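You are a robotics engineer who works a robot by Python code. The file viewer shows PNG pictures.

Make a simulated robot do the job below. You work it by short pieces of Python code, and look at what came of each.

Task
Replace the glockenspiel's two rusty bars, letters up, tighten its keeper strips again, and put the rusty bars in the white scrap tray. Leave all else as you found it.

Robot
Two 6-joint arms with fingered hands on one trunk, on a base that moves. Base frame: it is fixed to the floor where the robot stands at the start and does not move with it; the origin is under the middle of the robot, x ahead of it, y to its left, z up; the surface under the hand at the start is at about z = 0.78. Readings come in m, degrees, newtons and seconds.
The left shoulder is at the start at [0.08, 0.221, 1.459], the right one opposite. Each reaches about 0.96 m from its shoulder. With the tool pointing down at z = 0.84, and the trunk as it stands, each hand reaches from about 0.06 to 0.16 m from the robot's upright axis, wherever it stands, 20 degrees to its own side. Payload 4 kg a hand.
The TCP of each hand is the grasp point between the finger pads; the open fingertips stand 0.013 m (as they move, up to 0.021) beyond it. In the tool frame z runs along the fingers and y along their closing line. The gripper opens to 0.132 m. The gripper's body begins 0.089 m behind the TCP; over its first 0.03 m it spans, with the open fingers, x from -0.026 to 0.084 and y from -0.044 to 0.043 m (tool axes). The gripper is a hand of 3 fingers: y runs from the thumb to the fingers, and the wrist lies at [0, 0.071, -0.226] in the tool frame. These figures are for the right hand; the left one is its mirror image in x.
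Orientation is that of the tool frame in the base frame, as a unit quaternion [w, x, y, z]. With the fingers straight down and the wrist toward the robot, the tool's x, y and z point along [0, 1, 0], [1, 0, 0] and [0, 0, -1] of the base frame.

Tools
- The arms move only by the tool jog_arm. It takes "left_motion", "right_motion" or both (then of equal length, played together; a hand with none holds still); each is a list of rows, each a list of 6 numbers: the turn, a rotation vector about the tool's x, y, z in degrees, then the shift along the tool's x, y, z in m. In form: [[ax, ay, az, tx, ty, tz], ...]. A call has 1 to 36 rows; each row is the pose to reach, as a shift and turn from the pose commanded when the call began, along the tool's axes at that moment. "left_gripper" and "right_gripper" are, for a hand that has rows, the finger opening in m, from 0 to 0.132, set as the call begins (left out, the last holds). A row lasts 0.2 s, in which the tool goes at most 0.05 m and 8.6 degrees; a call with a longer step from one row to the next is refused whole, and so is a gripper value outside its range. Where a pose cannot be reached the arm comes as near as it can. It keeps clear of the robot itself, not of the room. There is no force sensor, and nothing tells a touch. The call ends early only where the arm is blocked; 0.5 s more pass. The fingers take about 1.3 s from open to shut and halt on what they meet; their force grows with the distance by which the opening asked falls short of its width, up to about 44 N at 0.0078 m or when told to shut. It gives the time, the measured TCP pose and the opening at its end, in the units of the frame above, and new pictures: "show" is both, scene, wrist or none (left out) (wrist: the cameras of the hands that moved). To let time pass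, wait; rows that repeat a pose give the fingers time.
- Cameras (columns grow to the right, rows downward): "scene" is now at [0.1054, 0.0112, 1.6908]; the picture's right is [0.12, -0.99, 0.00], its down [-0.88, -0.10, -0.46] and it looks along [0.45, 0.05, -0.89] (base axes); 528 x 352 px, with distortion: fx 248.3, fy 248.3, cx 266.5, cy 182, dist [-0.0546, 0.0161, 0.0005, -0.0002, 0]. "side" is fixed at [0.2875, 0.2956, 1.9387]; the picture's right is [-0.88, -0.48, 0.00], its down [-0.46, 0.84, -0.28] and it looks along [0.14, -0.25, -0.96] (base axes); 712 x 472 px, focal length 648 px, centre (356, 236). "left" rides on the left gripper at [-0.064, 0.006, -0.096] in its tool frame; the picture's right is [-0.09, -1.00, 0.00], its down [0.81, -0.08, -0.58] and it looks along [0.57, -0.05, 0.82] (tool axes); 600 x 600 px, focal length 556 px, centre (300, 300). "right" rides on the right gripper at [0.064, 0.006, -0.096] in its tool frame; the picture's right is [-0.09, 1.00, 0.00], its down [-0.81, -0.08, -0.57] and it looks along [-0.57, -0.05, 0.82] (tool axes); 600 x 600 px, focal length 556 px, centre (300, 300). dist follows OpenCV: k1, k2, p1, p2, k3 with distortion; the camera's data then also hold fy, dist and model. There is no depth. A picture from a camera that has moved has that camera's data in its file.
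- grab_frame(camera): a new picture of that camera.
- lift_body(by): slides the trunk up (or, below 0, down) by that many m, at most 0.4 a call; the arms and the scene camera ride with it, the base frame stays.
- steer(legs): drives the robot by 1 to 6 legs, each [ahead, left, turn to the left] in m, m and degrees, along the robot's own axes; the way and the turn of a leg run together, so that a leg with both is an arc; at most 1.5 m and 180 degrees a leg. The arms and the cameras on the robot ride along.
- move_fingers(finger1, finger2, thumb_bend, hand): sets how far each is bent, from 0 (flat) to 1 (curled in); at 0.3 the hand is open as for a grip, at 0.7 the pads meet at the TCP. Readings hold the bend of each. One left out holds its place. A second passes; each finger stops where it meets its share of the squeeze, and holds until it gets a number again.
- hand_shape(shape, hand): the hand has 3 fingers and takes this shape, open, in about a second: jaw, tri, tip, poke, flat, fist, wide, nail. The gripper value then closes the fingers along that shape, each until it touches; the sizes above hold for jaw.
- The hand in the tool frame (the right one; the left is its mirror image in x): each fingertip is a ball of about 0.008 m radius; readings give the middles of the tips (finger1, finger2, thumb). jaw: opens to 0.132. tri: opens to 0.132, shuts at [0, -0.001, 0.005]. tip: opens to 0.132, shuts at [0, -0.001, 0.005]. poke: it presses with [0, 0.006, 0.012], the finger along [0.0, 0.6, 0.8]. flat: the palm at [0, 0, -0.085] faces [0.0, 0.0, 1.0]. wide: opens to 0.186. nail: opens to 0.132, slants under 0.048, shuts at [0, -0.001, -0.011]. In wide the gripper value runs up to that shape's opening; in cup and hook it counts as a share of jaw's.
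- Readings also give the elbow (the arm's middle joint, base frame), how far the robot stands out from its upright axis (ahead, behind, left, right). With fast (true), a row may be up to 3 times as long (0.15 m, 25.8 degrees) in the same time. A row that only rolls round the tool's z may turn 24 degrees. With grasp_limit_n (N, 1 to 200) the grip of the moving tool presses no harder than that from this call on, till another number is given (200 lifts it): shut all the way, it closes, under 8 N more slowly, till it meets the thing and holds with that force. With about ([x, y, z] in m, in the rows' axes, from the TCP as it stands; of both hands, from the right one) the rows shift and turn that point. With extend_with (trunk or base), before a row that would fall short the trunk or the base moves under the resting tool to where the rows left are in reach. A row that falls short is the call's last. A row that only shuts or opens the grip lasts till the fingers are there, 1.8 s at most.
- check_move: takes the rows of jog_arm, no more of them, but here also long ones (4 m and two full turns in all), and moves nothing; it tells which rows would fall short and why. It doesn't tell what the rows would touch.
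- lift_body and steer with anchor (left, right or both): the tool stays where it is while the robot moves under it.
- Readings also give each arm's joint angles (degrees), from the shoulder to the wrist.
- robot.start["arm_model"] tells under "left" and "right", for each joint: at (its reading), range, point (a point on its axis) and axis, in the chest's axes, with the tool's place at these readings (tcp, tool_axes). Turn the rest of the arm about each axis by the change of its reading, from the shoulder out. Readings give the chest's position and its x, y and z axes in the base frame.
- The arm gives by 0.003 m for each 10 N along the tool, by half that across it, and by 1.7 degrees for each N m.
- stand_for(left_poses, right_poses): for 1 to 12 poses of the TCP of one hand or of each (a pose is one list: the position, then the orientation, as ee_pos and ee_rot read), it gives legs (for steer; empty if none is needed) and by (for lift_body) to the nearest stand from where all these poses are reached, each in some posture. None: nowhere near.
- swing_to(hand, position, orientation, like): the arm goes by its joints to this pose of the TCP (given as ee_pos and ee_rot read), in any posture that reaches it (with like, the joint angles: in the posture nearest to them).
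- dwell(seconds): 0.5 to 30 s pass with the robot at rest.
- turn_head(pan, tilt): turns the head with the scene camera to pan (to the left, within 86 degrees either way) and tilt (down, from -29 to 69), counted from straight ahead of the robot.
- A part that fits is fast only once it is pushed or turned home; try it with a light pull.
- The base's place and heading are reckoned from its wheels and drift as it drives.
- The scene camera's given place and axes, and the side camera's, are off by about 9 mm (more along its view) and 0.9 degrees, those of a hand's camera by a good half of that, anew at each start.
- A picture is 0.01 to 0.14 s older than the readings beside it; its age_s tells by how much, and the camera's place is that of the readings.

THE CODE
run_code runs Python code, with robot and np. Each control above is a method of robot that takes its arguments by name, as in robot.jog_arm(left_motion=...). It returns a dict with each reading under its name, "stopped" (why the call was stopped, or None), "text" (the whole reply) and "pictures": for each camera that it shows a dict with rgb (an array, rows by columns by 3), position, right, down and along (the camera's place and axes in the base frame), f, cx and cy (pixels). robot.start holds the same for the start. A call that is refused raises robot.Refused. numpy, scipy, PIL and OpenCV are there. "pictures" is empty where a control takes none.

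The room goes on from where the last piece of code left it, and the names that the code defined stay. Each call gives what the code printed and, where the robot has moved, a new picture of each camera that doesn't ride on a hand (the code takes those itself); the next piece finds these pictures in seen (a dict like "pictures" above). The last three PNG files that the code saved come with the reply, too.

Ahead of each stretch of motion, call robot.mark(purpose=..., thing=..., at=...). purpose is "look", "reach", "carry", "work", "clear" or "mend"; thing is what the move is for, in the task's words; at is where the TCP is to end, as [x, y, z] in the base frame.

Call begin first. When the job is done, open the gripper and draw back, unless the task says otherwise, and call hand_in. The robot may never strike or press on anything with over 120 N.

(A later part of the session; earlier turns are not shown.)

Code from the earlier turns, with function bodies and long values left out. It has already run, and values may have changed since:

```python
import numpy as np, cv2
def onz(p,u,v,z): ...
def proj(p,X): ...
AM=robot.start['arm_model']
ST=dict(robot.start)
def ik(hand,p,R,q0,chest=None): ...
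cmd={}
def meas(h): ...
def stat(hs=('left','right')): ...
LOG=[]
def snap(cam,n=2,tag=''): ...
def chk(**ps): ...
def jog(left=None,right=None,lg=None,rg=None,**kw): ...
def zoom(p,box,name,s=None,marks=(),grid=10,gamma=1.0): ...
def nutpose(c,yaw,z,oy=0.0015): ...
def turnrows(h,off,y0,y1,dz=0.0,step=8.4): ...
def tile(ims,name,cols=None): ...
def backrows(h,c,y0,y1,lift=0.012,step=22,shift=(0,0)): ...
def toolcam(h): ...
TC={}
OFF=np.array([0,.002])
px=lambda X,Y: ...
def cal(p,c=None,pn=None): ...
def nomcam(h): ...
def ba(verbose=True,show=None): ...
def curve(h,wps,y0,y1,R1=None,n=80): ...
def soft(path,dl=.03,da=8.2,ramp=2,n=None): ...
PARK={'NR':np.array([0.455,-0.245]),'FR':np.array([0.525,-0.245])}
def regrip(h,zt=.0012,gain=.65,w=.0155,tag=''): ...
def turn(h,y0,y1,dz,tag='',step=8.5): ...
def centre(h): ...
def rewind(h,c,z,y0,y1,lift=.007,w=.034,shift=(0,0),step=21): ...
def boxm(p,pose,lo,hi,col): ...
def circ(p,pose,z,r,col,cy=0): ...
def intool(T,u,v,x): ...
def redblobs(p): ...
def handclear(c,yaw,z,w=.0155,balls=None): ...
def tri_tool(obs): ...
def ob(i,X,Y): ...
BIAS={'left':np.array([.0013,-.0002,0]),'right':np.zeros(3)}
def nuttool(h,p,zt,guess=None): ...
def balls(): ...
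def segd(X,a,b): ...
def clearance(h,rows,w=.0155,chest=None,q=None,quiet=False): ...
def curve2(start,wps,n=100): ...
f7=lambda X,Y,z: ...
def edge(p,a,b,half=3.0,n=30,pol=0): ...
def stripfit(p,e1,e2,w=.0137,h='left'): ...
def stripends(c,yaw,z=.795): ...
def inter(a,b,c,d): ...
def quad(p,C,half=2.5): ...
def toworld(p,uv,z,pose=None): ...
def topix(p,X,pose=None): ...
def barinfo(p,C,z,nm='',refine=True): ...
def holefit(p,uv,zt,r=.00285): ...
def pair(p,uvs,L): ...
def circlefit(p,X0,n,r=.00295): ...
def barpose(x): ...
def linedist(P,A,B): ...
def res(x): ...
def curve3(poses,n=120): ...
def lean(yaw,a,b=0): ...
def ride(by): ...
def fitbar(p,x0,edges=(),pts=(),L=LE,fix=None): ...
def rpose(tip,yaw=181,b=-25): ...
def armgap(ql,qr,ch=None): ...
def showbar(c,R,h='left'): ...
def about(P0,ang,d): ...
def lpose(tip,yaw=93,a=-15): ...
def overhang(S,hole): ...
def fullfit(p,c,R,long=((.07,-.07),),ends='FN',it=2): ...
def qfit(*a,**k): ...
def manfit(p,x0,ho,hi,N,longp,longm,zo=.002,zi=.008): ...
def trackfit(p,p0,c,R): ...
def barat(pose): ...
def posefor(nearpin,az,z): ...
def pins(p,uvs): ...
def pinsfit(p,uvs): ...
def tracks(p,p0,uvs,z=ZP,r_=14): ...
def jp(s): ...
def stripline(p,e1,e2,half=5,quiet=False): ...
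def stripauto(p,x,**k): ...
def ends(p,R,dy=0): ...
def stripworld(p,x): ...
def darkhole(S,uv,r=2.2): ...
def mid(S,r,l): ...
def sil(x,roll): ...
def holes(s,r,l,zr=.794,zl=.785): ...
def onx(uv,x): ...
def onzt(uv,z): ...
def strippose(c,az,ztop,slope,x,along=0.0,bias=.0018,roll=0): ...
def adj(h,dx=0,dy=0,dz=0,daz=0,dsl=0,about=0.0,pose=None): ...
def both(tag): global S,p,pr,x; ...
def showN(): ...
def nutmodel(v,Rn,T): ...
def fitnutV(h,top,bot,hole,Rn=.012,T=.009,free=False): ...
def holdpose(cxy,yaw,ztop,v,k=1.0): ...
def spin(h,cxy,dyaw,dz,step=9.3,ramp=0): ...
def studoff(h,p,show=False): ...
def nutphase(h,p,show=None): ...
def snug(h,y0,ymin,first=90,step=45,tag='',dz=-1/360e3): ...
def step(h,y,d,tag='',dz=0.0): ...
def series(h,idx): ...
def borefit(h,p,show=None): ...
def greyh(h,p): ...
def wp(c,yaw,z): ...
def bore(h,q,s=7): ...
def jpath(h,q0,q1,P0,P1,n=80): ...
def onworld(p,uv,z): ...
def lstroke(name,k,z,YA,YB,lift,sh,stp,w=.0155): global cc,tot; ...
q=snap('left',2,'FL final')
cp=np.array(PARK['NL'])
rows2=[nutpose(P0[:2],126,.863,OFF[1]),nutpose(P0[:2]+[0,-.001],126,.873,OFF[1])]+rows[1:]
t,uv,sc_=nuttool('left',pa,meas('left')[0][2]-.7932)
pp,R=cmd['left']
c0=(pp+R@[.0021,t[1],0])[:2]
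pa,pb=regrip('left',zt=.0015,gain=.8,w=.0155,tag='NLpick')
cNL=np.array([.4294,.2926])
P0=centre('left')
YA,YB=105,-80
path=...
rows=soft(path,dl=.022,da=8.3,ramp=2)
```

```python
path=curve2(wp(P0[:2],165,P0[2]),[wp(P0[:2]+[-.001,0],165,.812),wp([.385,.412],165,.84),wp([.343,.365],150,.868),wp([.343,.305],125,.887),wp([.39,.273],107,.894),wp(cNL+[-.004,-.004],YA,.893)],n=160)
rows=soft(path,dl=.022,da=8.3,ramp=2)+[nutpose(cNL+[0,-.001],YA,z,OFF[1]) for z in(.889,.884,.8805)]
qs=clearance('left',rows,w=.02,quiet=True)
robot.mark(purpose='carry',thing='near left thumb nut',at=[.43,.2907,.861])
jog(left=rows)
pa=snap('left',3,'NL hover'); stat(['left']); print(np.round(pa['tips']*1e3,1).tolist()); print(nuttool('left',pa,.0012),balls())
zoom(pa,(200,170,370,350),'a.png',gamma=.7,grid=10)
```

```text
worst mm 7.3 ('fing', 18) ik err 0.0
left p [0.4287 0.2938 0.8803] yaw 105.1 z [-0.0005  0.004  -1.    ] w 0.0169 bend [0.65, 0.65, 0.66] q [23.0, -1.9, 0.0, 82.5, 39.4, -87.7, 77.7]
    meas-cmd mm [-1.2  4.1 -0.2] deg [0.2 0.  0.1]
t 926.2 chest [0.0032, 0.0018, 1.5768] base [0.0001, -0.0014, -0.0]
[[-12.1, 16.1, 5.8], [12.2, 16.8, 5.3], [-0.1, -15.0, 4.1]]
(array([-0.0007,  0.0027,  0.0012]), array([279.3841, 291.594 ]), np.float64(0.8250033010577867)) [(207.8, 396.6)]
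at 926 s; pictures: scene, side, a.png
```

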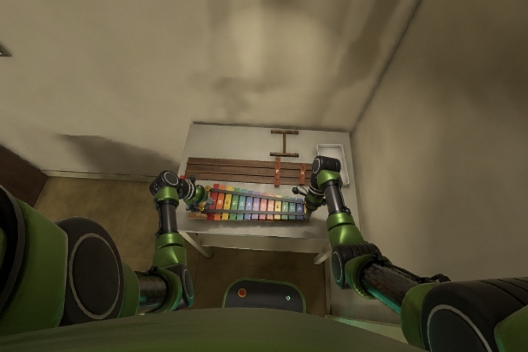

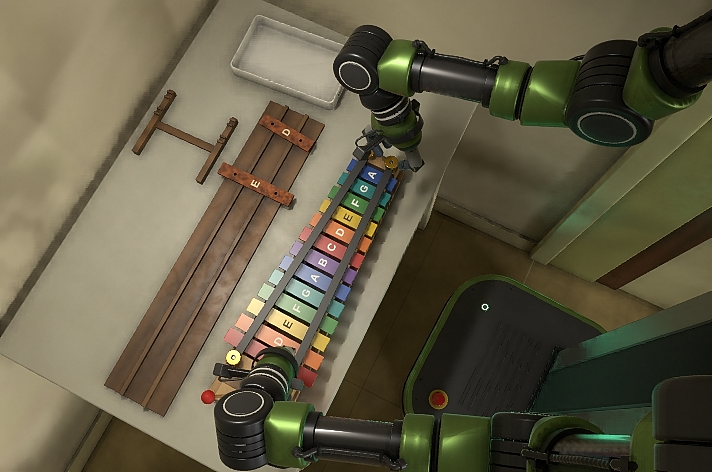

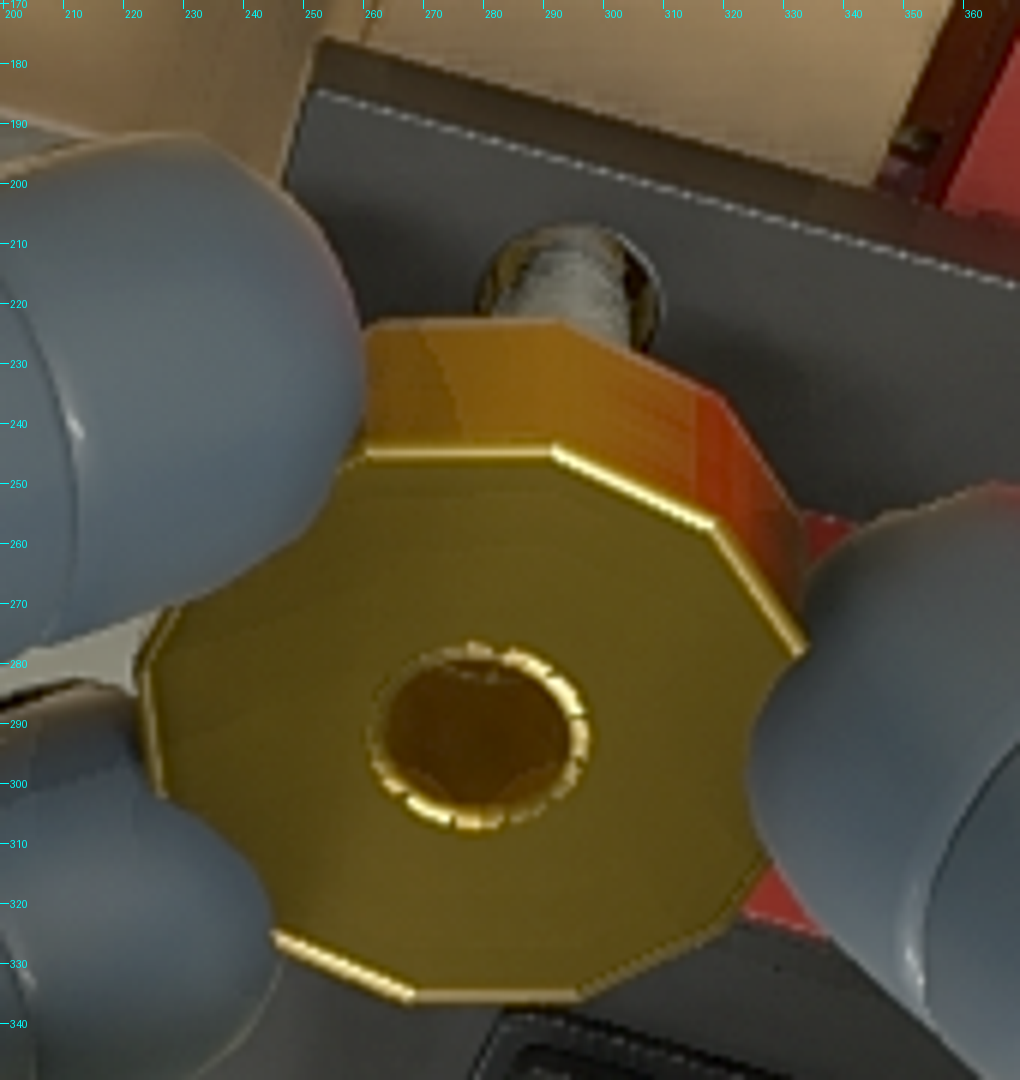

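```python
top=[(260.3,243.7),(292,243.3),(319.5,255.7),(335,278),(221.8,279.5),(268,337.3),(296,337),(320.5,325)]; bot=[(262,222.5),(292.5,222.3),(319,234.7),(334,256.5)]
v=fitnutV('left',top,bot,(279.3,291.8),Rn=.0125,T=.0094)
zt=meas('left')[0][2]-.8445
st_=onz(TC['left'],294.2,218.2,zt); hl=onz(TC['left'],294.5,220.5,zt); print('stud',np.round(st_*1e3,1),'hole',np.round(hl*1e3,1))
pp,R=cmd['left']; stud=(pp+R@st_)[:2]; vv=v.copy(); vv[3:5]*=.5; print(stud, holdpose(stud,YA,.86,vv)[0]-pp)
```

```text
nut top [0.72 2.6  0.72] tilt [0.9 0.3] T 9.4 rms 0.61
stud [ 0.2 -0.5 35.8] hole [ 0.9 -0.6 35.8]
[0.4298 0.2892] [ 0.0013 -0.0028 -0.0198]
at 926 s; pictures: none, as the robot has not moved
```

```python
jog(left=[holdpose(stud,YA,z,vv) for z in(.877,.873,.8705)])
pb=snap('left',2,'NL low'); stat(['left'])
pm,Rm=pa['tcp']; studM=pm+Rm@st_; pm2,Rm2=pb['tcp']; print('stud in tool by readings',np.round(Rm2.T@(np.r_[studM[:2],.855]-pm2)*1e3,1))
K=onworld(pa,(251.3,184.6),.8445); K2=onworld(pa,(368,216.8),.8445)
pr_=lambda X:proj(TC['left'],Rm2.T@(X-pm2)); print(pr_(K),pr_(K2))
zoom(pb,(200,170,380,350),'a.png',gamma=.7,grid=10,marks=[pr_(K),pr_(K2)])
```

```text
left p [0.4301 0.2905 0.8699] yaw 104.9 z [ 0.0041  0.0147 -0.9999] w 0.0176 bend [0.66, 0.65, 0.66] q [22.2, -1.7, 0.0, 80.8, 39.2, -85.6, 77.1]
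    meas-cmd mm [-1.1  3.7 -1.3] deg [ 0.4 -0.2 -0.1]
t 927.3 chest [0.0033, 0.0019, 1.5768] base [0.0001, -0.0014, -0.0]
stud in tool by readings [ 0.8  3.  14.9]
[234.2446 203.1026] [358.6214 236.9087]
at 927 s; pictures: scene, side, a.png
```

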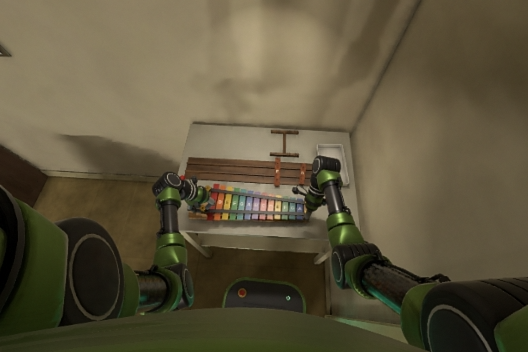

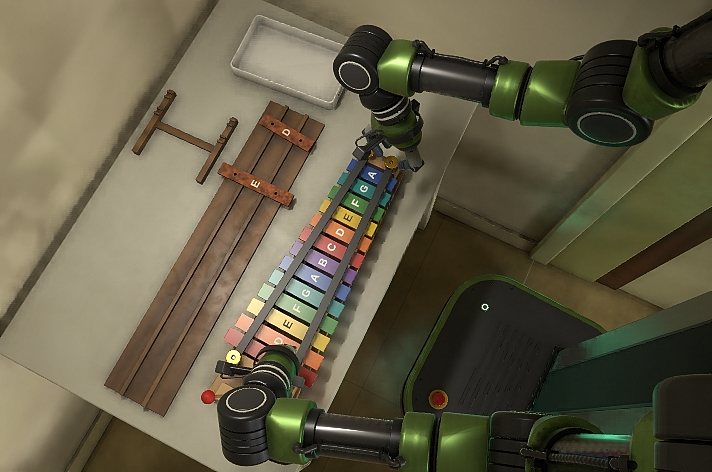

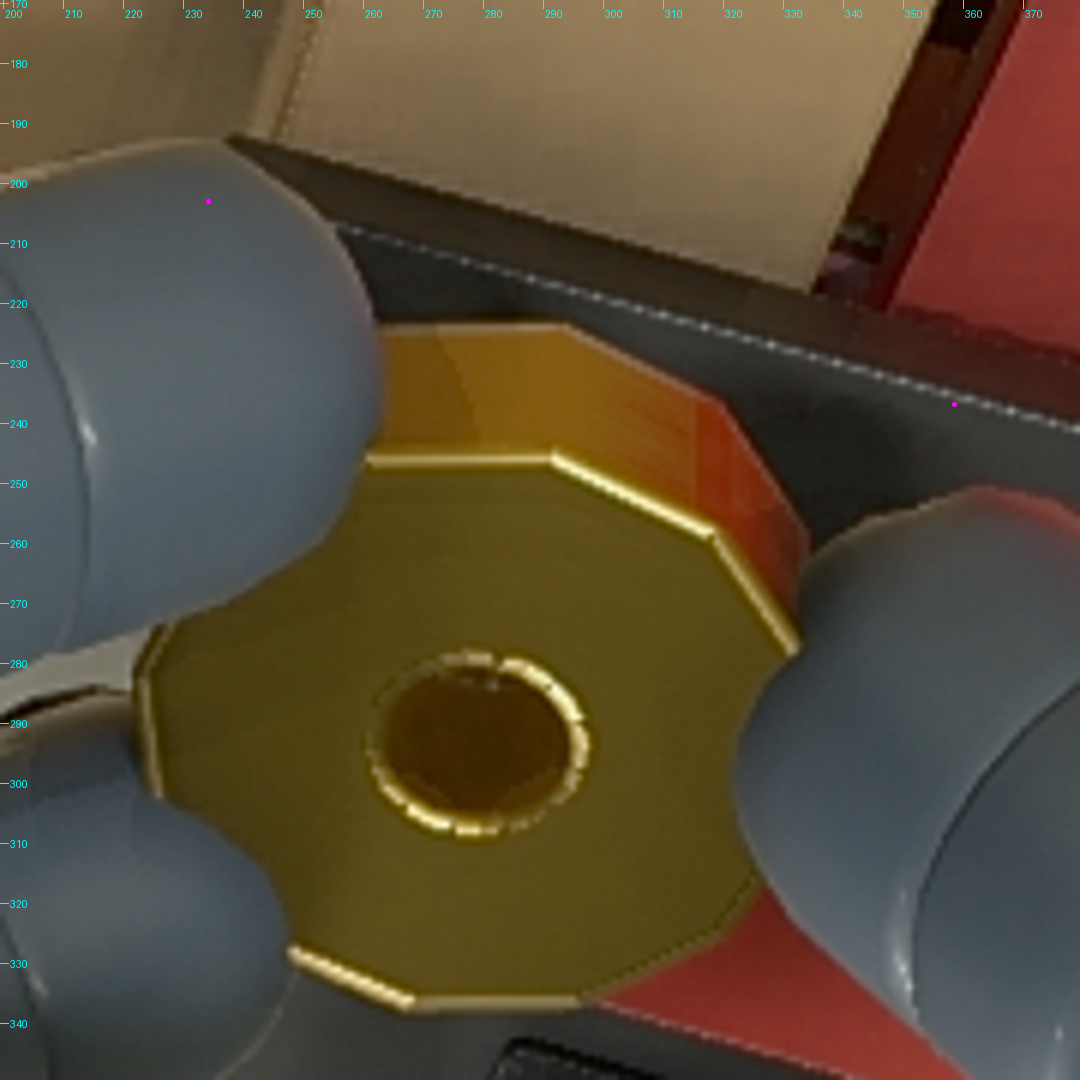

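```python
jog(left=[holdpose(stud,YA,z,vv) for z in(.868,.8655,.863,.8615,.8603)])
pb=snap('left',2,'NL on'); stat(['left']); zon=meas('left')[0][2]; print(nutphase('left',pb))
assert zon<.8640
robot.mark(purpose='work',thing='near left thumb nut',at=[.4294,.2924,.8577])
vt=vv.copy(); vt[:3]-=BIAS['left']; pp,R=cmd['left']; ax0=(pp+R@vt[:3])[:2]; ax1=np.array([.4293,.2922]); print(ax0)
rows=[holdpose(ax0+(ax1-ax0)*min(1,1.6*s_),YA+(YB-YA)*s_,.8603-.0005*s_,vt) for s_ in np.linspace(0,1,24)[1:]]
jog(left=rows)
pc=snap('left',2,'NLt1c'); stat(['left']); print(nutphase('left',pc),greyh('left',pc),studoff('left',pc),balls())
tile([zoom(q,(200,170,370,350),None,s=4,gamma=.7,grid=20) for q in(pb,pc)],'a.png')
```

```text
left p [0.4291 0.2895 0.8617] yaw 105.1 z [ 0.0041  0.0147 -0.9999] w 0.0175 bend [0.66, 0.65, 0.66] q [22.1, -1.4, 0.0, 78.8, 39.2, -84.3, 76.2]
    meas-cmd mm [-2.1  2.7  0.7] deg [ 0.4 -0.2  0.1]
t 928.8 chest [0.0007, 0.0012, 1.5763] base [0.0001, -0.0014, -0.0]
{'rel': np.float64(21.6), 'world': np.float64(6.7), 'z': np.float64(2.6), 'q': np.float64(1.03)}
[0.431  0.2897]
left p [0.4273 0.2967 0.8614] yaw -80.0 z [-0.0018 -0.0022 -1.    ] w 0.0169 bend [0.65, 0.65, 0.66] q [1.1, -0.7, 0.0, 77.8, -39.4, -85.7, -74.9]
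    meas-cmd mm [-2.1  1.6  0.9] deg [ 0.3  0.  -0. ]
t 934.1 chest [0.0017, -0.0003, 1.5763] base [0.0001, -0.0014, -0.0]
{'rel': np.float64(22.7), 'world': np.float64(2.7), 'z': np.float64(-1.3), 'q': np.float64(0.87)} (1.76, 8) (-13.0, 0.032) [(207.8, 396.6), (234.3, 411.7)]
at 934 s; pictures: scene, side, a.png
```

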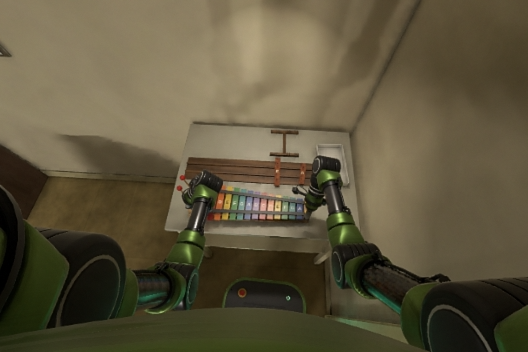

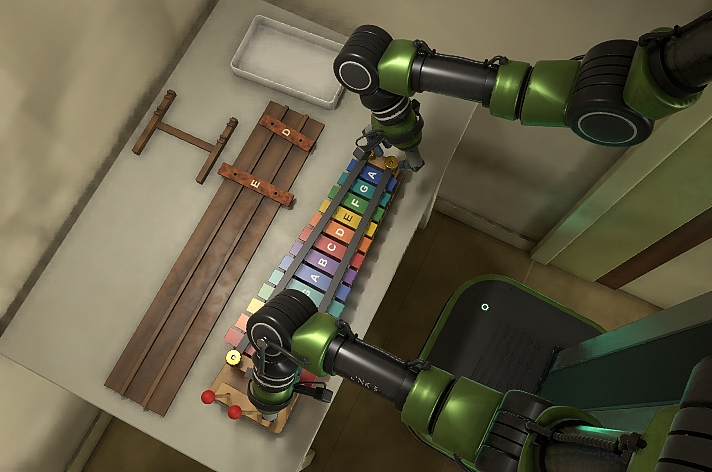

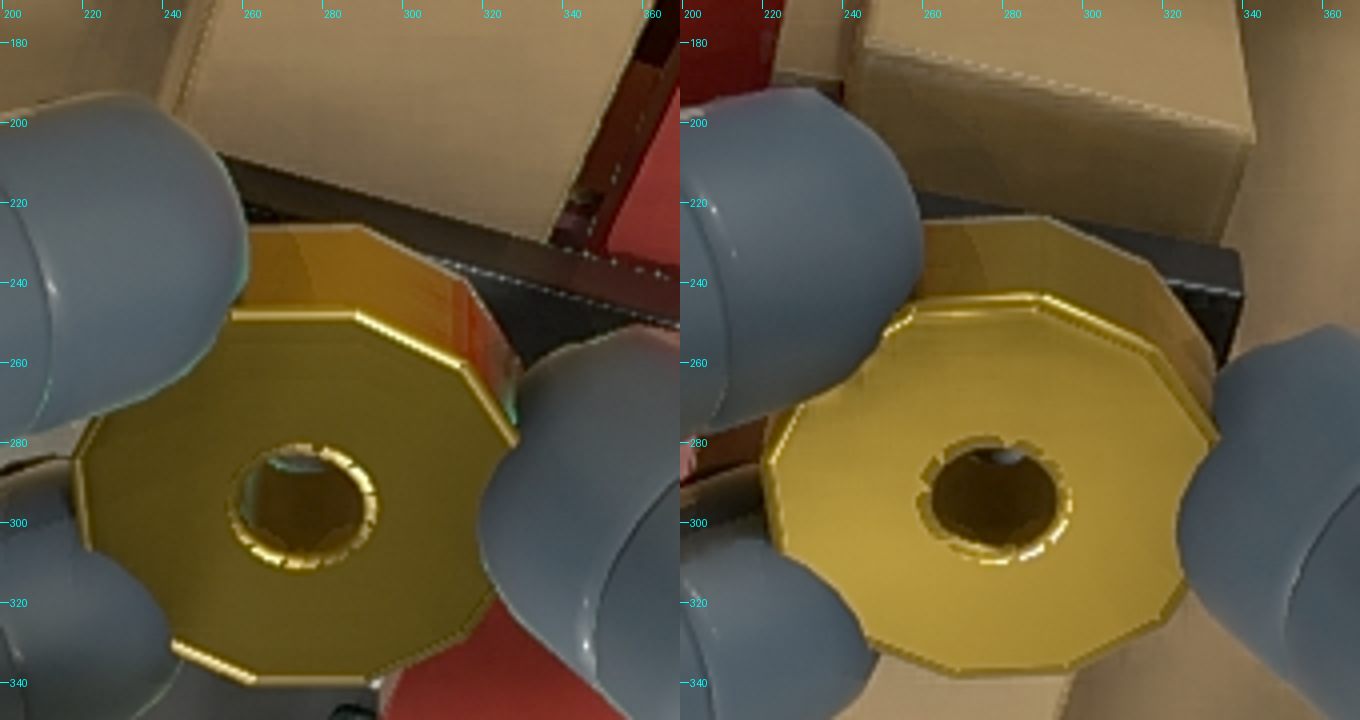

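```python
cc=np.array([.4293,.2922]); tot=184; pics=[]; YA,YB=107,-80
g_=nutpose(cc,YA,.8608,OFF[1]); clearance('left',backrows('left',g_[0],YB,YA,.0015,16,np.array([-.0005,-.0015])),w=.029,quiet=True)
for k,z in((2,.861),(3,.8606),(4,.8601),(5,.8597)):
    if not lstroke('NL',k,z,YA,YB,.0015,(-.0005,-.0015),16): break
tile([zoom(q,(200,190,370,360),None,s=2.5,gamma=.7,grid=0) for q in pics],'a.png',4)
print([(LOG[i]['tag'],greyh('left',LOG[i])) for i in(64,65,69,74,76,78,80,82,84,87,89)])
```

```text
worst mm 3.6 ('fing', 13) ik err 0.0
NLt2 seen [2.1 1.5] -> held [0.8 1.5] w 0.0193 centre [0.4281 0.2915 0.861 ]
NLt2 turned -187 held [0.1 1.9] tips y [ 14.5  15.3 -16. ] t 944.9
   phases 4.3 4.0 0.8 moved 183 total 368 (1.42, 7) (5.59, 8) (4.71, 41) [(207.8, 396.6), (234.3, 411.7)]
NLt3 seen [0.  1.5] -> held [0.2 1.8] w 0.0196 centre [0.4282 0.2912 0.8606]
NLt3 turned -187 held [0.2 1.8] tips y [ 14.9  15.2 -14.9] t 955.5
   phases 1.3 2.7 26.6 moved 186 total 552 (6.57, 27) (7.22, 22) (7.17, 83) [(207.8, 396.6), (234.3, 411.7)]
NLt4 seen [-0.   1.2] -> held [0.7 2.1] w 0.02 centre [0.4284 0.2907 0.8601]
NLt4 turned -187 held [0.4 1.5] tips y [ 15.5  15.5 -15.9] t 967.0
   phases 30.0 0.7 27.3 moved 183 total 735 (7.96, 48) (5.66, 41) (8.26, 110) [(207.8, 396.6), (234.2, 411.7)]
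NLt5 seen [-0.3  1. ] -> held [-0.2  1.8] w 0.017 centre [0.4287 0.2901 0.8597]
NLt5 turned -187 held [-0.2  1.4] tips y [ 15.7  15.1 -16.3] t 978.2
   phases 28.6 0.9 27.7 moved 183 total 916 (8.63, 62) (9.79, 67) (9.53, 136) [(207.8, 396.6), (234.2, 411.7)]
[('NL1a', (13.66, 205)), ('NL1b', (13.8, 204)), ('NL1c', (13.86, 140)), ('NL2a', (12.44, 180)), ('NL2c', (10.81, 113)), ('NL3a', (11.13, 164)), ('NL3c', (9.65, 83)), ('NL4a', (9.52, 131)), ('NL4c', (8.55, 65)), ('NL5a', (7.95, 104)), ('NL5c', (8.19, 48))]
at 978 s; pictures: scene, side, a.png
```

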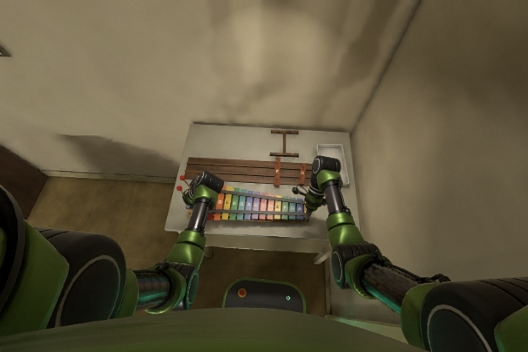

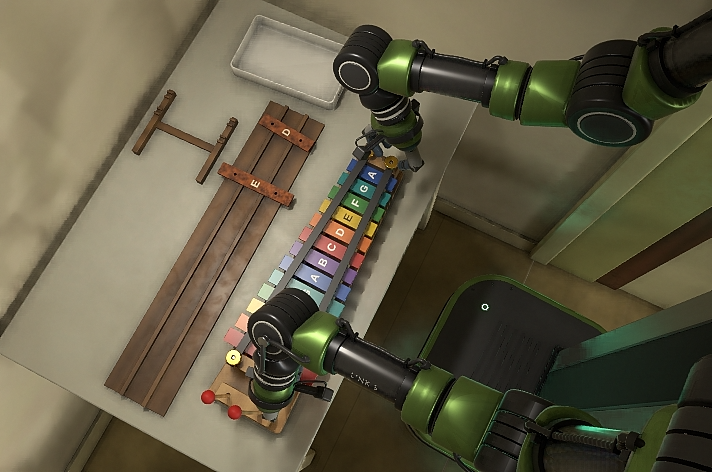

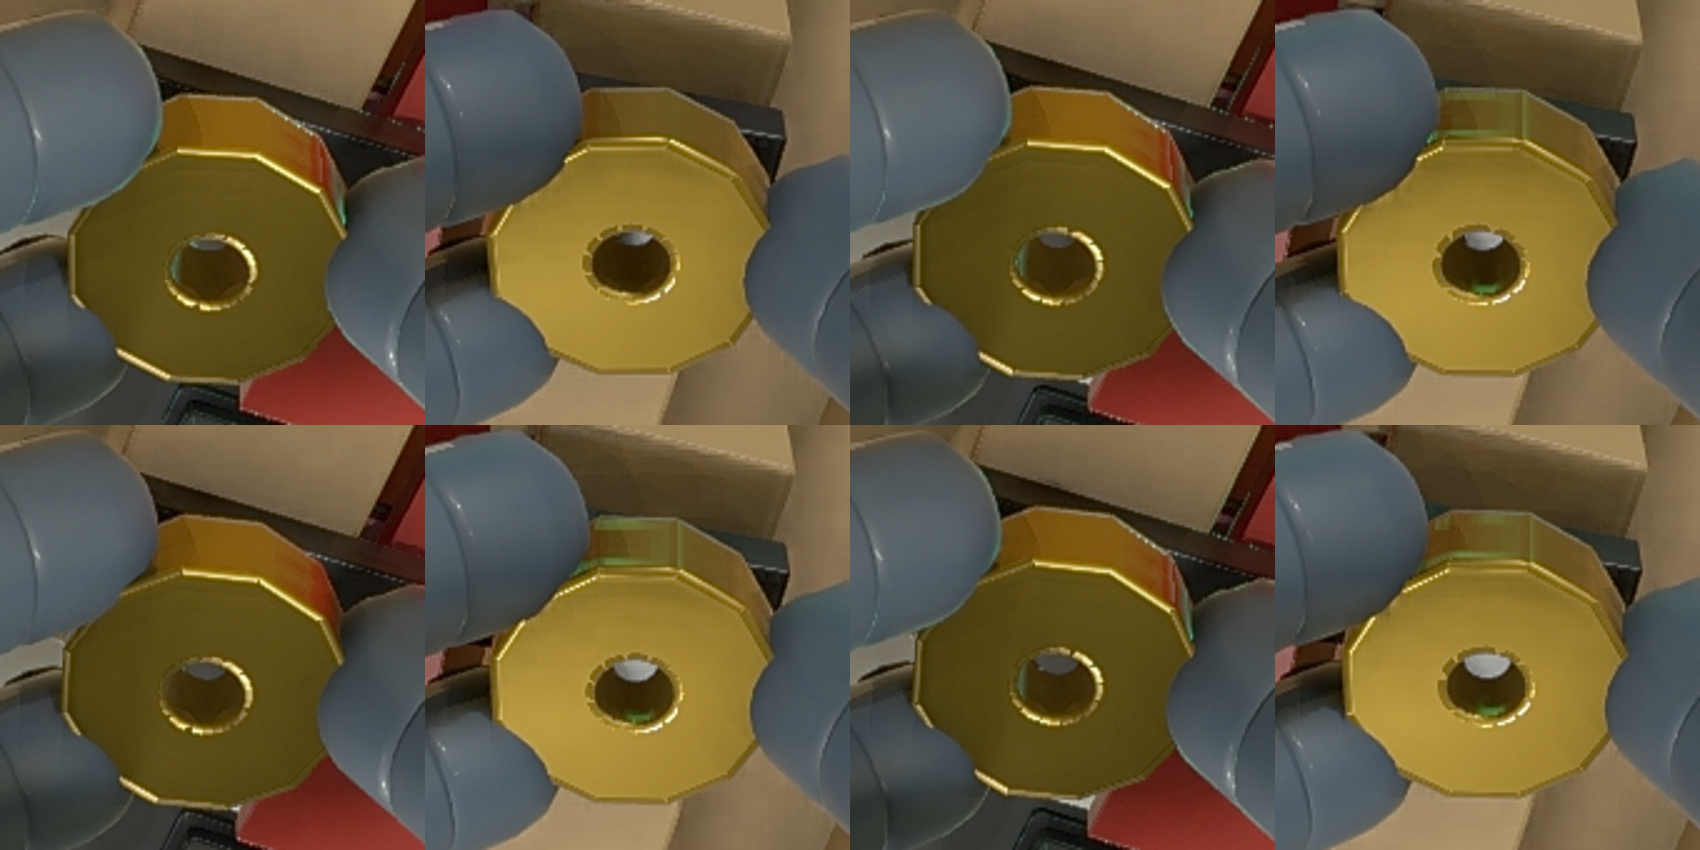

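```python
_turnrows=turnrows
DRIFT=np.array([.0004,.0015,0])
def turnrows(h,off,y0,y1,dz=0.0,step=8.4):
    r_=_turnrows(h,off,y0,y1,dz,step); n=len(r_); f=abs(y1-y0)/187
    return [(p_+DRIFT*f*(i+1)/n,R_) for i,(p_,R_) in enumerate(r_)]
pics=[]
for k,z in((6,.8593),(7,.8589),(8,.8586)):
    if not lstroke('NL',k,z,YA,YB,.0015,(-.0005,-.0008),16,w=.0153): break
tile([zoom(q,(200,190,370,360),None,s=2.5,gamma=.7,grid=0) for q in pics],'a.png',4)
```

```text
NLt6 seen [-0.3  2.2] -> held [0.8 2.3] w 0.019 centre [0.4289 0.2903 0.8593]
NLt6 turned -187 held [0. 2.] tips y [ 15.1  15.  -16.1] t 989.2
   phases 29.4 2.0 27.4 moved 185 total 1098 (10.75, 92) (8.48, 87) (10.95, 166) [(207.8, 396.6), (234.2, 411.7)]
NLt7 seen [-0.1  1.5] -> held [1.5 2.5] w 0.02 centre [0.4291 0.29   0.8589]
NLt7 turned -187 held [1.  2.1] tips y [ 15.4  14.8 -15.1] t 1001.2
   phases 28.9 1.5 28.2 moved 183 total 1279 (11.17, 116) (12.36, 105) (12.04, 188) [(207.8, 396.6), (234.2, 411.7)]
NLt8 seen [-0.8  3.1] -> held [1.2 2.5] w 0.0214 centre [0.4294 0.2909 0.8586]
NLt8 turned -187 held [-2.4  2.3] tips y [ 17.   12.6 -14.7] t 1012.3
   phases 28.8 2.1 1.9 moved 180 total 1455 (11.64, 141) (12.14, 134) (14.05, 222) [(207.8, 396.6), (234.2, 411.7)]
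at 1012 s; pictures: scene, side, a.png
```

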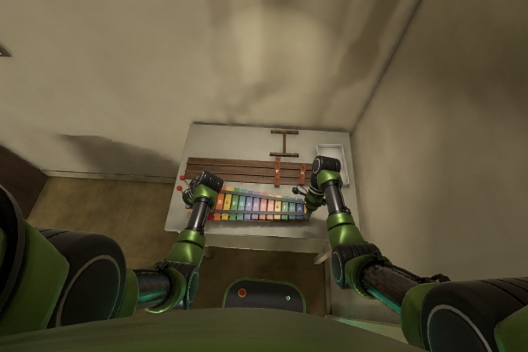

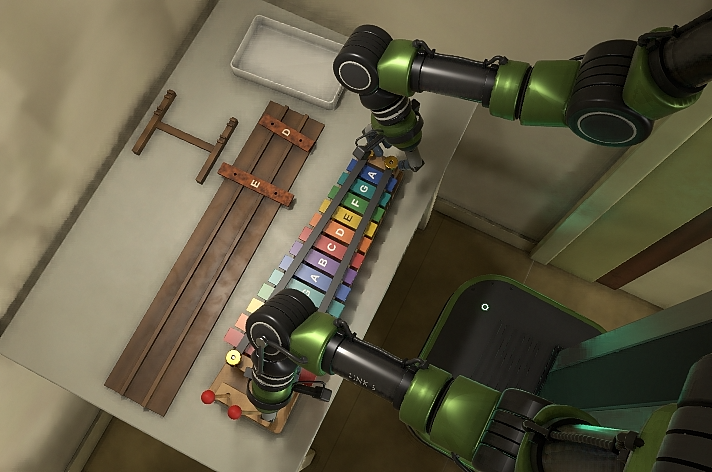

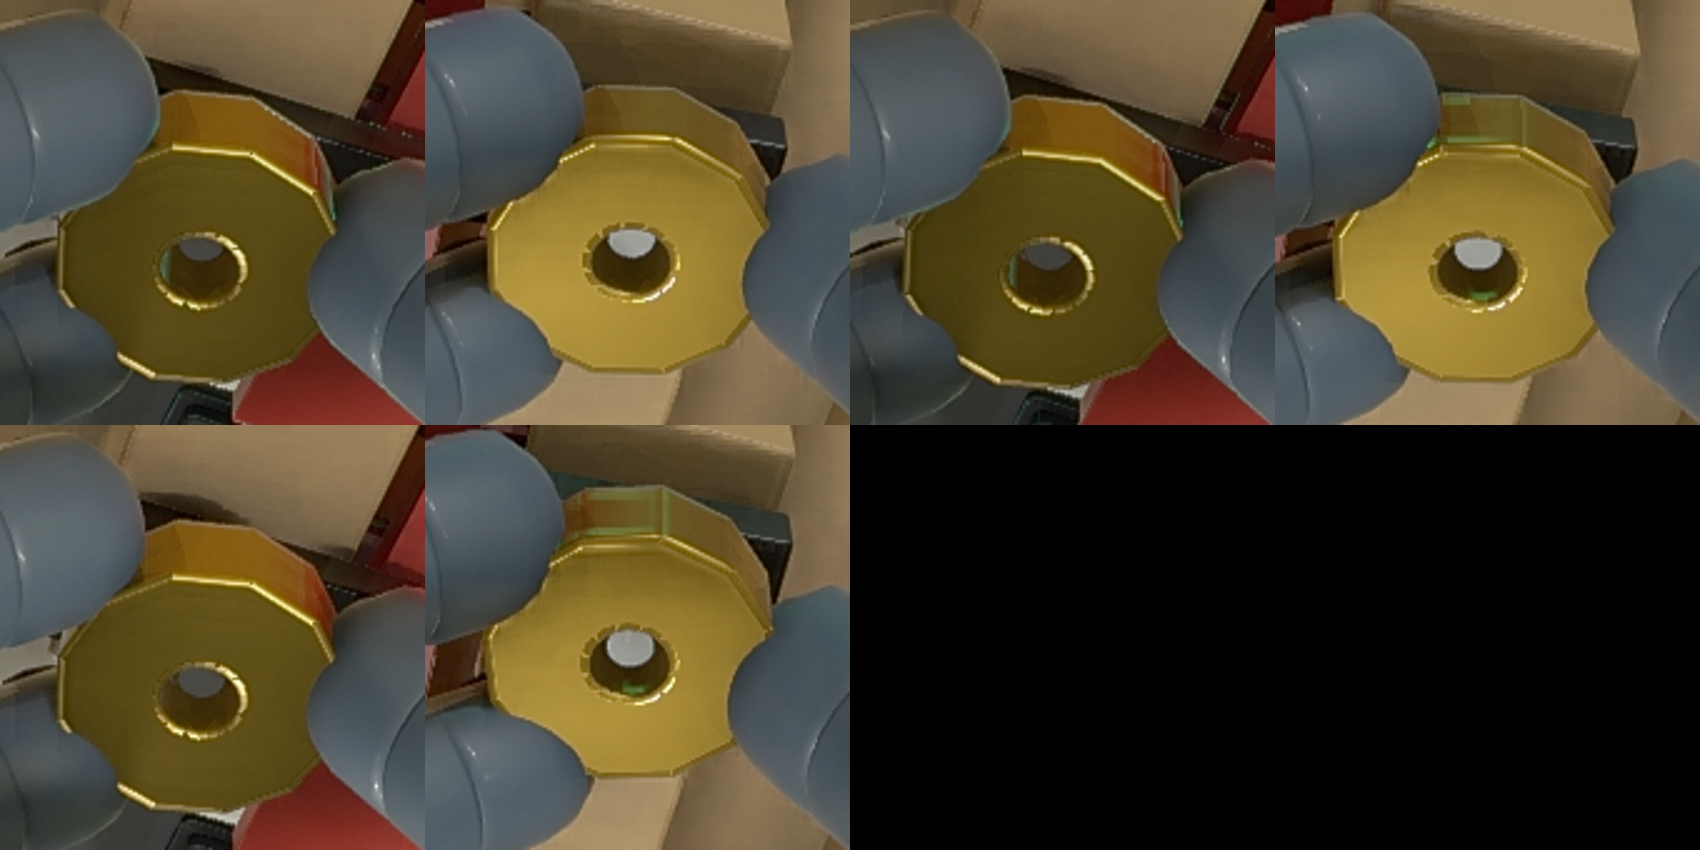

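```python
rewind('left',cc,.8583,YB,YA,lift=.0015,w=.029,shift=(-.0005,-.0008),step=16)
a_,b_=regrip('left',w=.0147,tag='NLt9'); cc=centre('left')[:2]; print(greyh('left',a_),greyh('left',b_),nutphase('left',a_)['world'],nutphase('left',b_)['world'])
out=[b_]; yy=YA
for i,d in enumerate((25,20,20,20,20,17,17)):
    yy,err,q=step('left',yy,d,'NLt9s'); out.append(q)
    if (i>0 and err>9.5) or np.linalg.norm(nuttool('left',q,.0012)[0][:2]-OFF)>.0035: break
tile([zoom(q,(170,170,400,380),None,s=2,gamma=.7,grid=0) for q in out],'a.png',4); print(balls())
```

```text
NLt9 seen [0.2 2.2] -> held [0.7 1.9] w 0.0193 centre [0.4292 0.291  0.8583]
(15.39, 156) (12.78, 161) 3.5 3.6
yaw 82 hand 25 nut moved mod30 20.6 (free 25.0) world 13.0 z 3.0 q 1.16 (0.0, 0.068) lag 0.2 w 0.019 [[-12, 14, 4], [12, 15, 5], [0, -15, 2]] [0.6 1.7]
yaw 62 hand 20 nut moved mod30 16.0 (free 20.0) world 27.0 z 3.0 q 1.13 (-0.2, 0.068) lag 0.2 w 0.0189 [[-12, 14, 4], [12, 14, 4], [0, -15, 2]] [0.4 1.7]
yaw 42 hand 20 nut moved mod30 17.8 (free 20.0) world 9.2 z 3.6 q 0.98 (0.0, 0.067) lag 0.2 w 0.0186 [[-12, 14, 4], [12, 14, 4], [0, -16, 2]] [-0.3  1.5]
yaw 22 hand 20 nut moved mod30 15.7 (free 20.0) world 23.5 z 2.2 q 0.89 (0.5, 0.066) lag 0.3 w 0.0188 [[-12, 15, 4], [12, 13, 4], [0, -16, 2]] [-0.9  1.4]
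yaw 2 hand 20 nut moved mod30 7.3 (free 20.0) world 16.2 z 1.2 q 0.82 (0.8, 0.066) lag 0.4 w 0.0191 [[-12, 16, 4], [11, 10, 3], [0, -16, 2]] [-3.3  1.4]
[(207.4, 397.2), (234.6, 413.2)]
at 1025 s; pictures: scene, side, a.png
```

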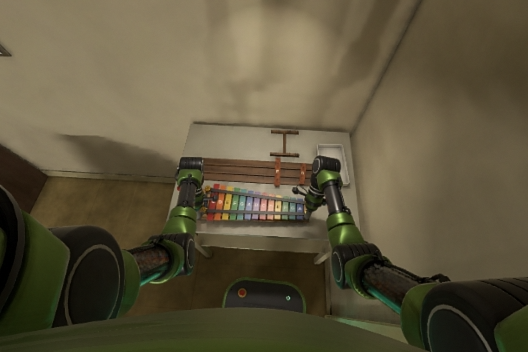

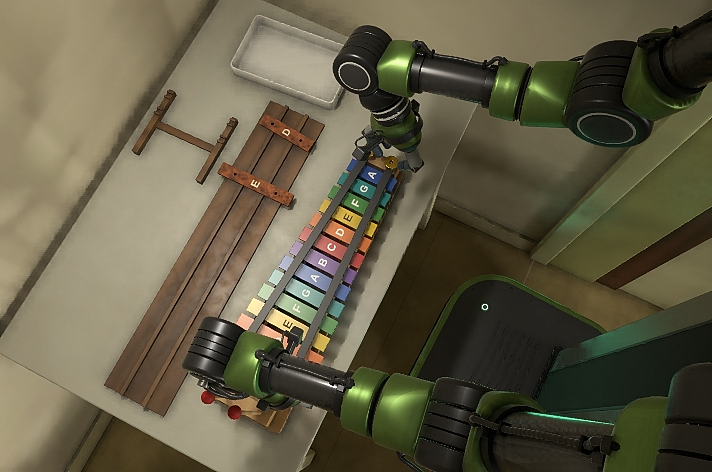

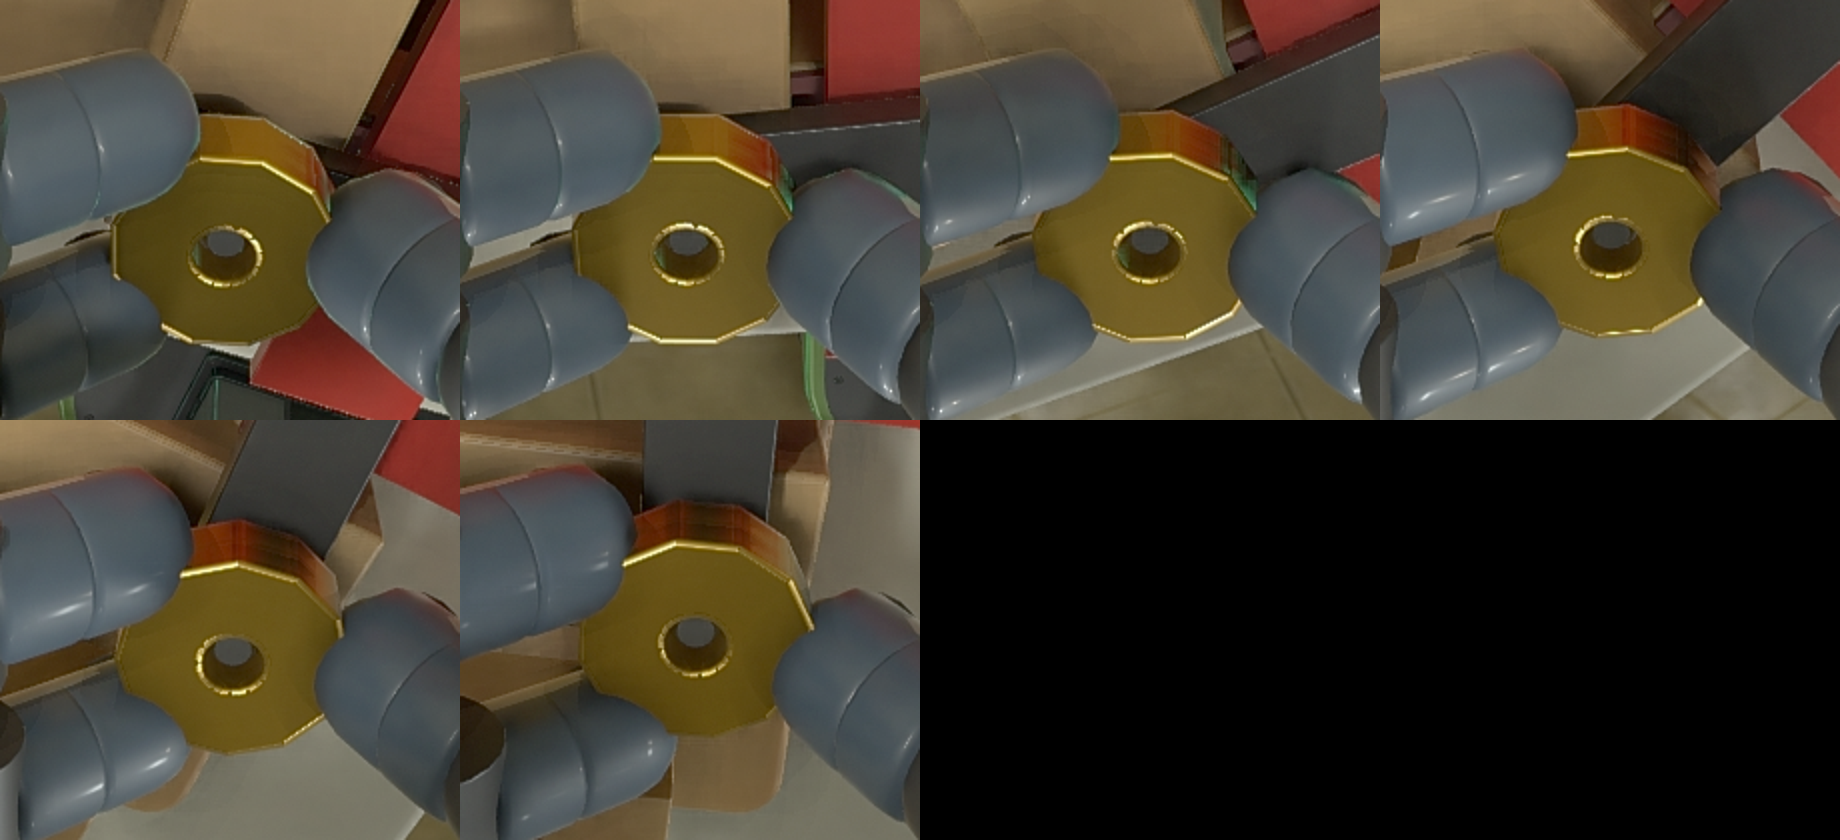

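```python
turnrows=_turnrows
robot.mark(purpose='clear',thing='near left thumb nut',at=[.40,.20,.96])
jog(left=[cmd['left']]*2,lg=.03)
q=snap('left',3,'NL final'); print(nutphase('left',q),greyh('left',q),np.round(nuttool('left',q,.0012)[0]*1e3,1)); stat(['left'])
tile([bore('left',q_) for q_ in(q,LOG[66],LOG[64])],'b.png')
P0=centre('left')
path=curve2(wp(P0[:2],2,P0[2]),[wp(P0[:2]+[.001,-.001],-2,.873),wp([.435,.27],-22,.89),wp([.44,.24],-55,.925),wp([.44,.23],-90,.98)])
rows=soft(path,dl=.025,da=8.3,ramp=2); qs=clearance('left',rows,w=.03); r=chk(left=rows)
ch0=np.array(ST['chest position']); q_=qs[-1]
for z in np.linspace(ch0[2],1.3,5):
    q_,e=ik('left',*rows[-1],q_,np.r_[ch0[:2],z]); print(round(z,3),np.round(q_),round(e,2))
```

```text
{'rel': np.float64(14.0), 'world': np.float64(16.1), 'z': np.float64(2.3), 'q': np.float64(0.8)} (14.86, 157) [-1.2  0.4  1.2]
left p [0.4267 0.2955 0.857 ] yaw 2.1 z [ 0.0013  0.0043 -1.    ] w 0.0282 bend [0.62, 0.66, 0.61] q [10.3, 10.0, 0.0, 64.4, -5.8, -113.8, -8.5]
    meas-cmd mm [-0.7  3.8 -1.3] deg [ 0.2 -0.1  0.1]
t 1025.8 chest [0.0042, -0.0003, 1.5762] base [0.0001, -0.0015, -0.0]
0 [0.428 0.291 0.866] 0 block 16 [  10   10    0   65   -7 -115  -10] 0.0
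1 [0.429 0.29  0.877] -5 block 15 [   9    9    0   68  -10 -115  -15] 0.52
2 [0.431 0.282 0.883] -12 block 22 [   7    8    0   70  -13 -115  -21] 0.63
3 [0.433 0.273 0.888] -20 block 30 [   4    8    0   72  -17 -115  -27] 0.49
4 [0.434 0.265 0.896] -28 block 38 [   2    7    0   74  -21 -115  -33] 0.34
5 [0.436 0.257 0.903] -36 block 49 [   0    6    0   76  -24 -115  -39] 0.09
6 [0.438 0.249 0.911] -43 body2 61 [  -2    5    0   79  -27 -114  -46] 0.0
7 [0.439 0.244 0.92 ] -51 body 64 [  -4    4    0   82  -31 -113  -52] 0.0
8 [0.439 0.24  0.93 ] -59 thumb 59 [  -6    3    0   85  -33 -111  -59] 0.0
9 [0.439 0.237 0.941] -67 thumb 56 [  -7    2    0   89  -36 -109  -66] 0.0
10 [0.44  0.234 0.953] -74 thumb 54 [  -8    0    0   92  -38 -107  -73] 0.0
11 [0.44  0.233 0.966] -82 thumb 54 [  -9   -1    0   96  -39 -104  -80] 0.0
12 [0.44  0.232 0.975] -87 thumb 55 [  -9   -2    0   98  -40 -102  -85] 0.0
13 [0.44  0.232 0.98 ] -90 thumb 55 [  -9   -3    0  100  -40 -101  -88] 0.0
worst mm 15.0 ('block', 1) ik err 0.63
left hand would fall short: row 2, 3, 4 (row 2: joint 5 at its end (1 is at the shoulder); short by 0.008 m and 2.0 degrees; another posture of the arm reaches the last pose; with extend_with the robot looks for a place from which the rows are in reach)
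left fingertips at the last pose, as now bent (base frame): [[0.427, 0.213, 0.974], [0.451, 0.218, 0.976], [0.439, 0.255, 0.976]]
1.576 [  -9.   -3.    0.  100.  -40. -101.  -88.] 0.0
1.507 [  -9.   -1.    0.  110.  -42. -110.  -96.] 0.0
1.438 [  -9.    0.    0.  119.  -45. -115. -104.] 1.12
1.369 [  -9.    1.    0.  129.  -48. -115. -112.] 3.91
1.3 [ -10.    4.    0.  136.  -54. -115. -120.] 6.6
at 1026 s; pictures: scene, side, b.png
```

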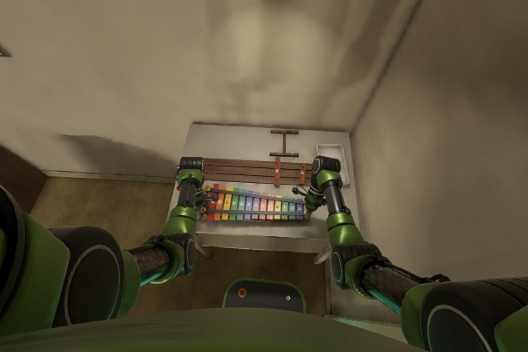

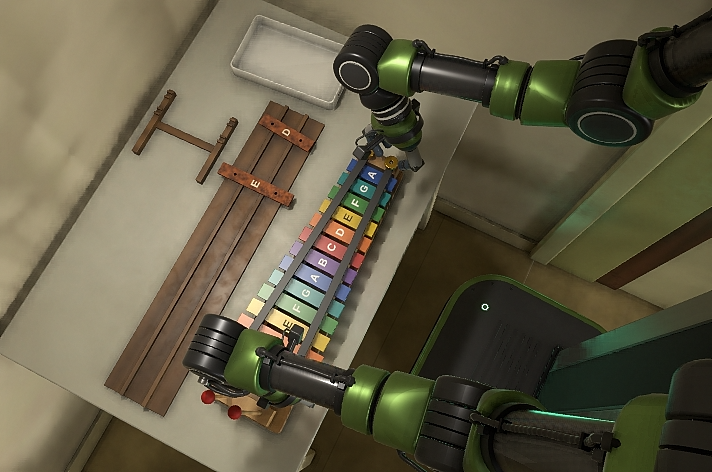

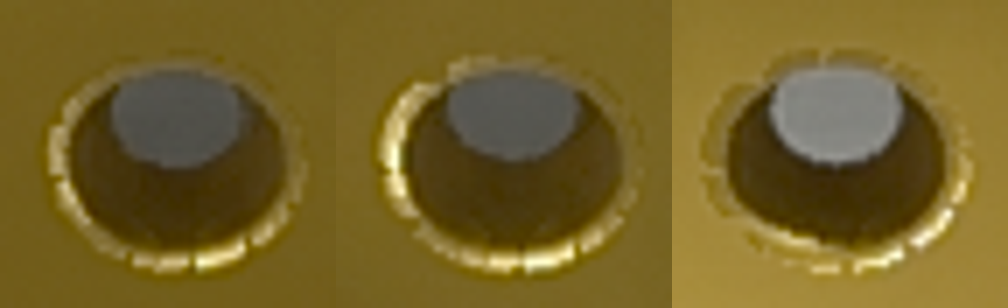

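```python
q0=np.array(ST['left_joint angles'])
for x_ in(.48,.52,.56):
    for a in(25,40,55):
        P=(np.array([x_,.21,.96]),lean(0,-a)); o=[]
        for z in(1.576,1.38,1.29):
            q_,e=ik('left',*P,q0,np.r_[ch0[:2],z]); o.append((np.round(q_[[1,3,5]]).astype(int).tolist(),round(e,1)))
        print(x_,a,o)
print(AM['left']['range'])
Sx=[q_ for q_ in LOG if q_['tag']=='N released' and q_['cam']=='side'][0]
zoom(Sx,(215,0,375,125),'a.png',s=7,gamma=.8,grid=10)
zoom(Sx,(205,100,330,220),'b.png',s=8,gamma=.8,grid=10)
```

```text
0.48 25 [([-2, 97, -110], np.float64(0.0)), ([-10, 129, -115], np.float64(7.5)), ([-11, 140, -115], np.float64(11.2))]
0.48 40 [([-11, 103, -93], np.float64(0.0)), ([-10, 132, -115], np.float64(2.7)), ([-11, 142, -115], np.float64(6.5))]
0.48 55 [([-18, 104, -71], np.float64(0.0)), ([-15, 135, -105], np.float64(0.0)), ([-10, 145, -115], np.float64(1.8))]
0.52 25 [([4, 90, -109], np.float64(0.0)), ([-3, 122, -115], np.float64(7.5)), ([-4, 133, -115], np.float64(11.3))]
0.52 40 [([-5, 97, -93], np.float64(0.0)), ([-4, 126, -115], np.float64(2.7)), ([-4, 136, -115], np.float64(6.5))]
0.52 55 [([-12, 99, -72], np.float64(0.0)), ([-8, 129, -106], np.float64(0.0)), ([-4, 138, -115], np.float64(1.8))]
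0.56 25 [([11, 82, -108], np.float64(0.0)), ([4, 115, -115], np.float64(7.3)), ([3, 126, -115], np.float64(11.1))]
0.56 40 [([1, 91, -92], np.float64(0.0)), ([3, 119, -115], np.float64(2.6)), ([3, 129, -115], np.float64(6.4))]
0.56 55 [([-6, 94, -73], np.float64(0.0)), ([-2, 123, -106], np.float64(0.0)), ([2, 132, -115], np.float64(1.6))]
[[-107.0, 107.0], [-66.0, 124.0], [0.0, 0.0], [2.0, 147.0], [-164.0, 164.0], [-115.0, 115.0], [-172.0, 172.0]]
at 1026 s; pictures: a.png, b.png
```

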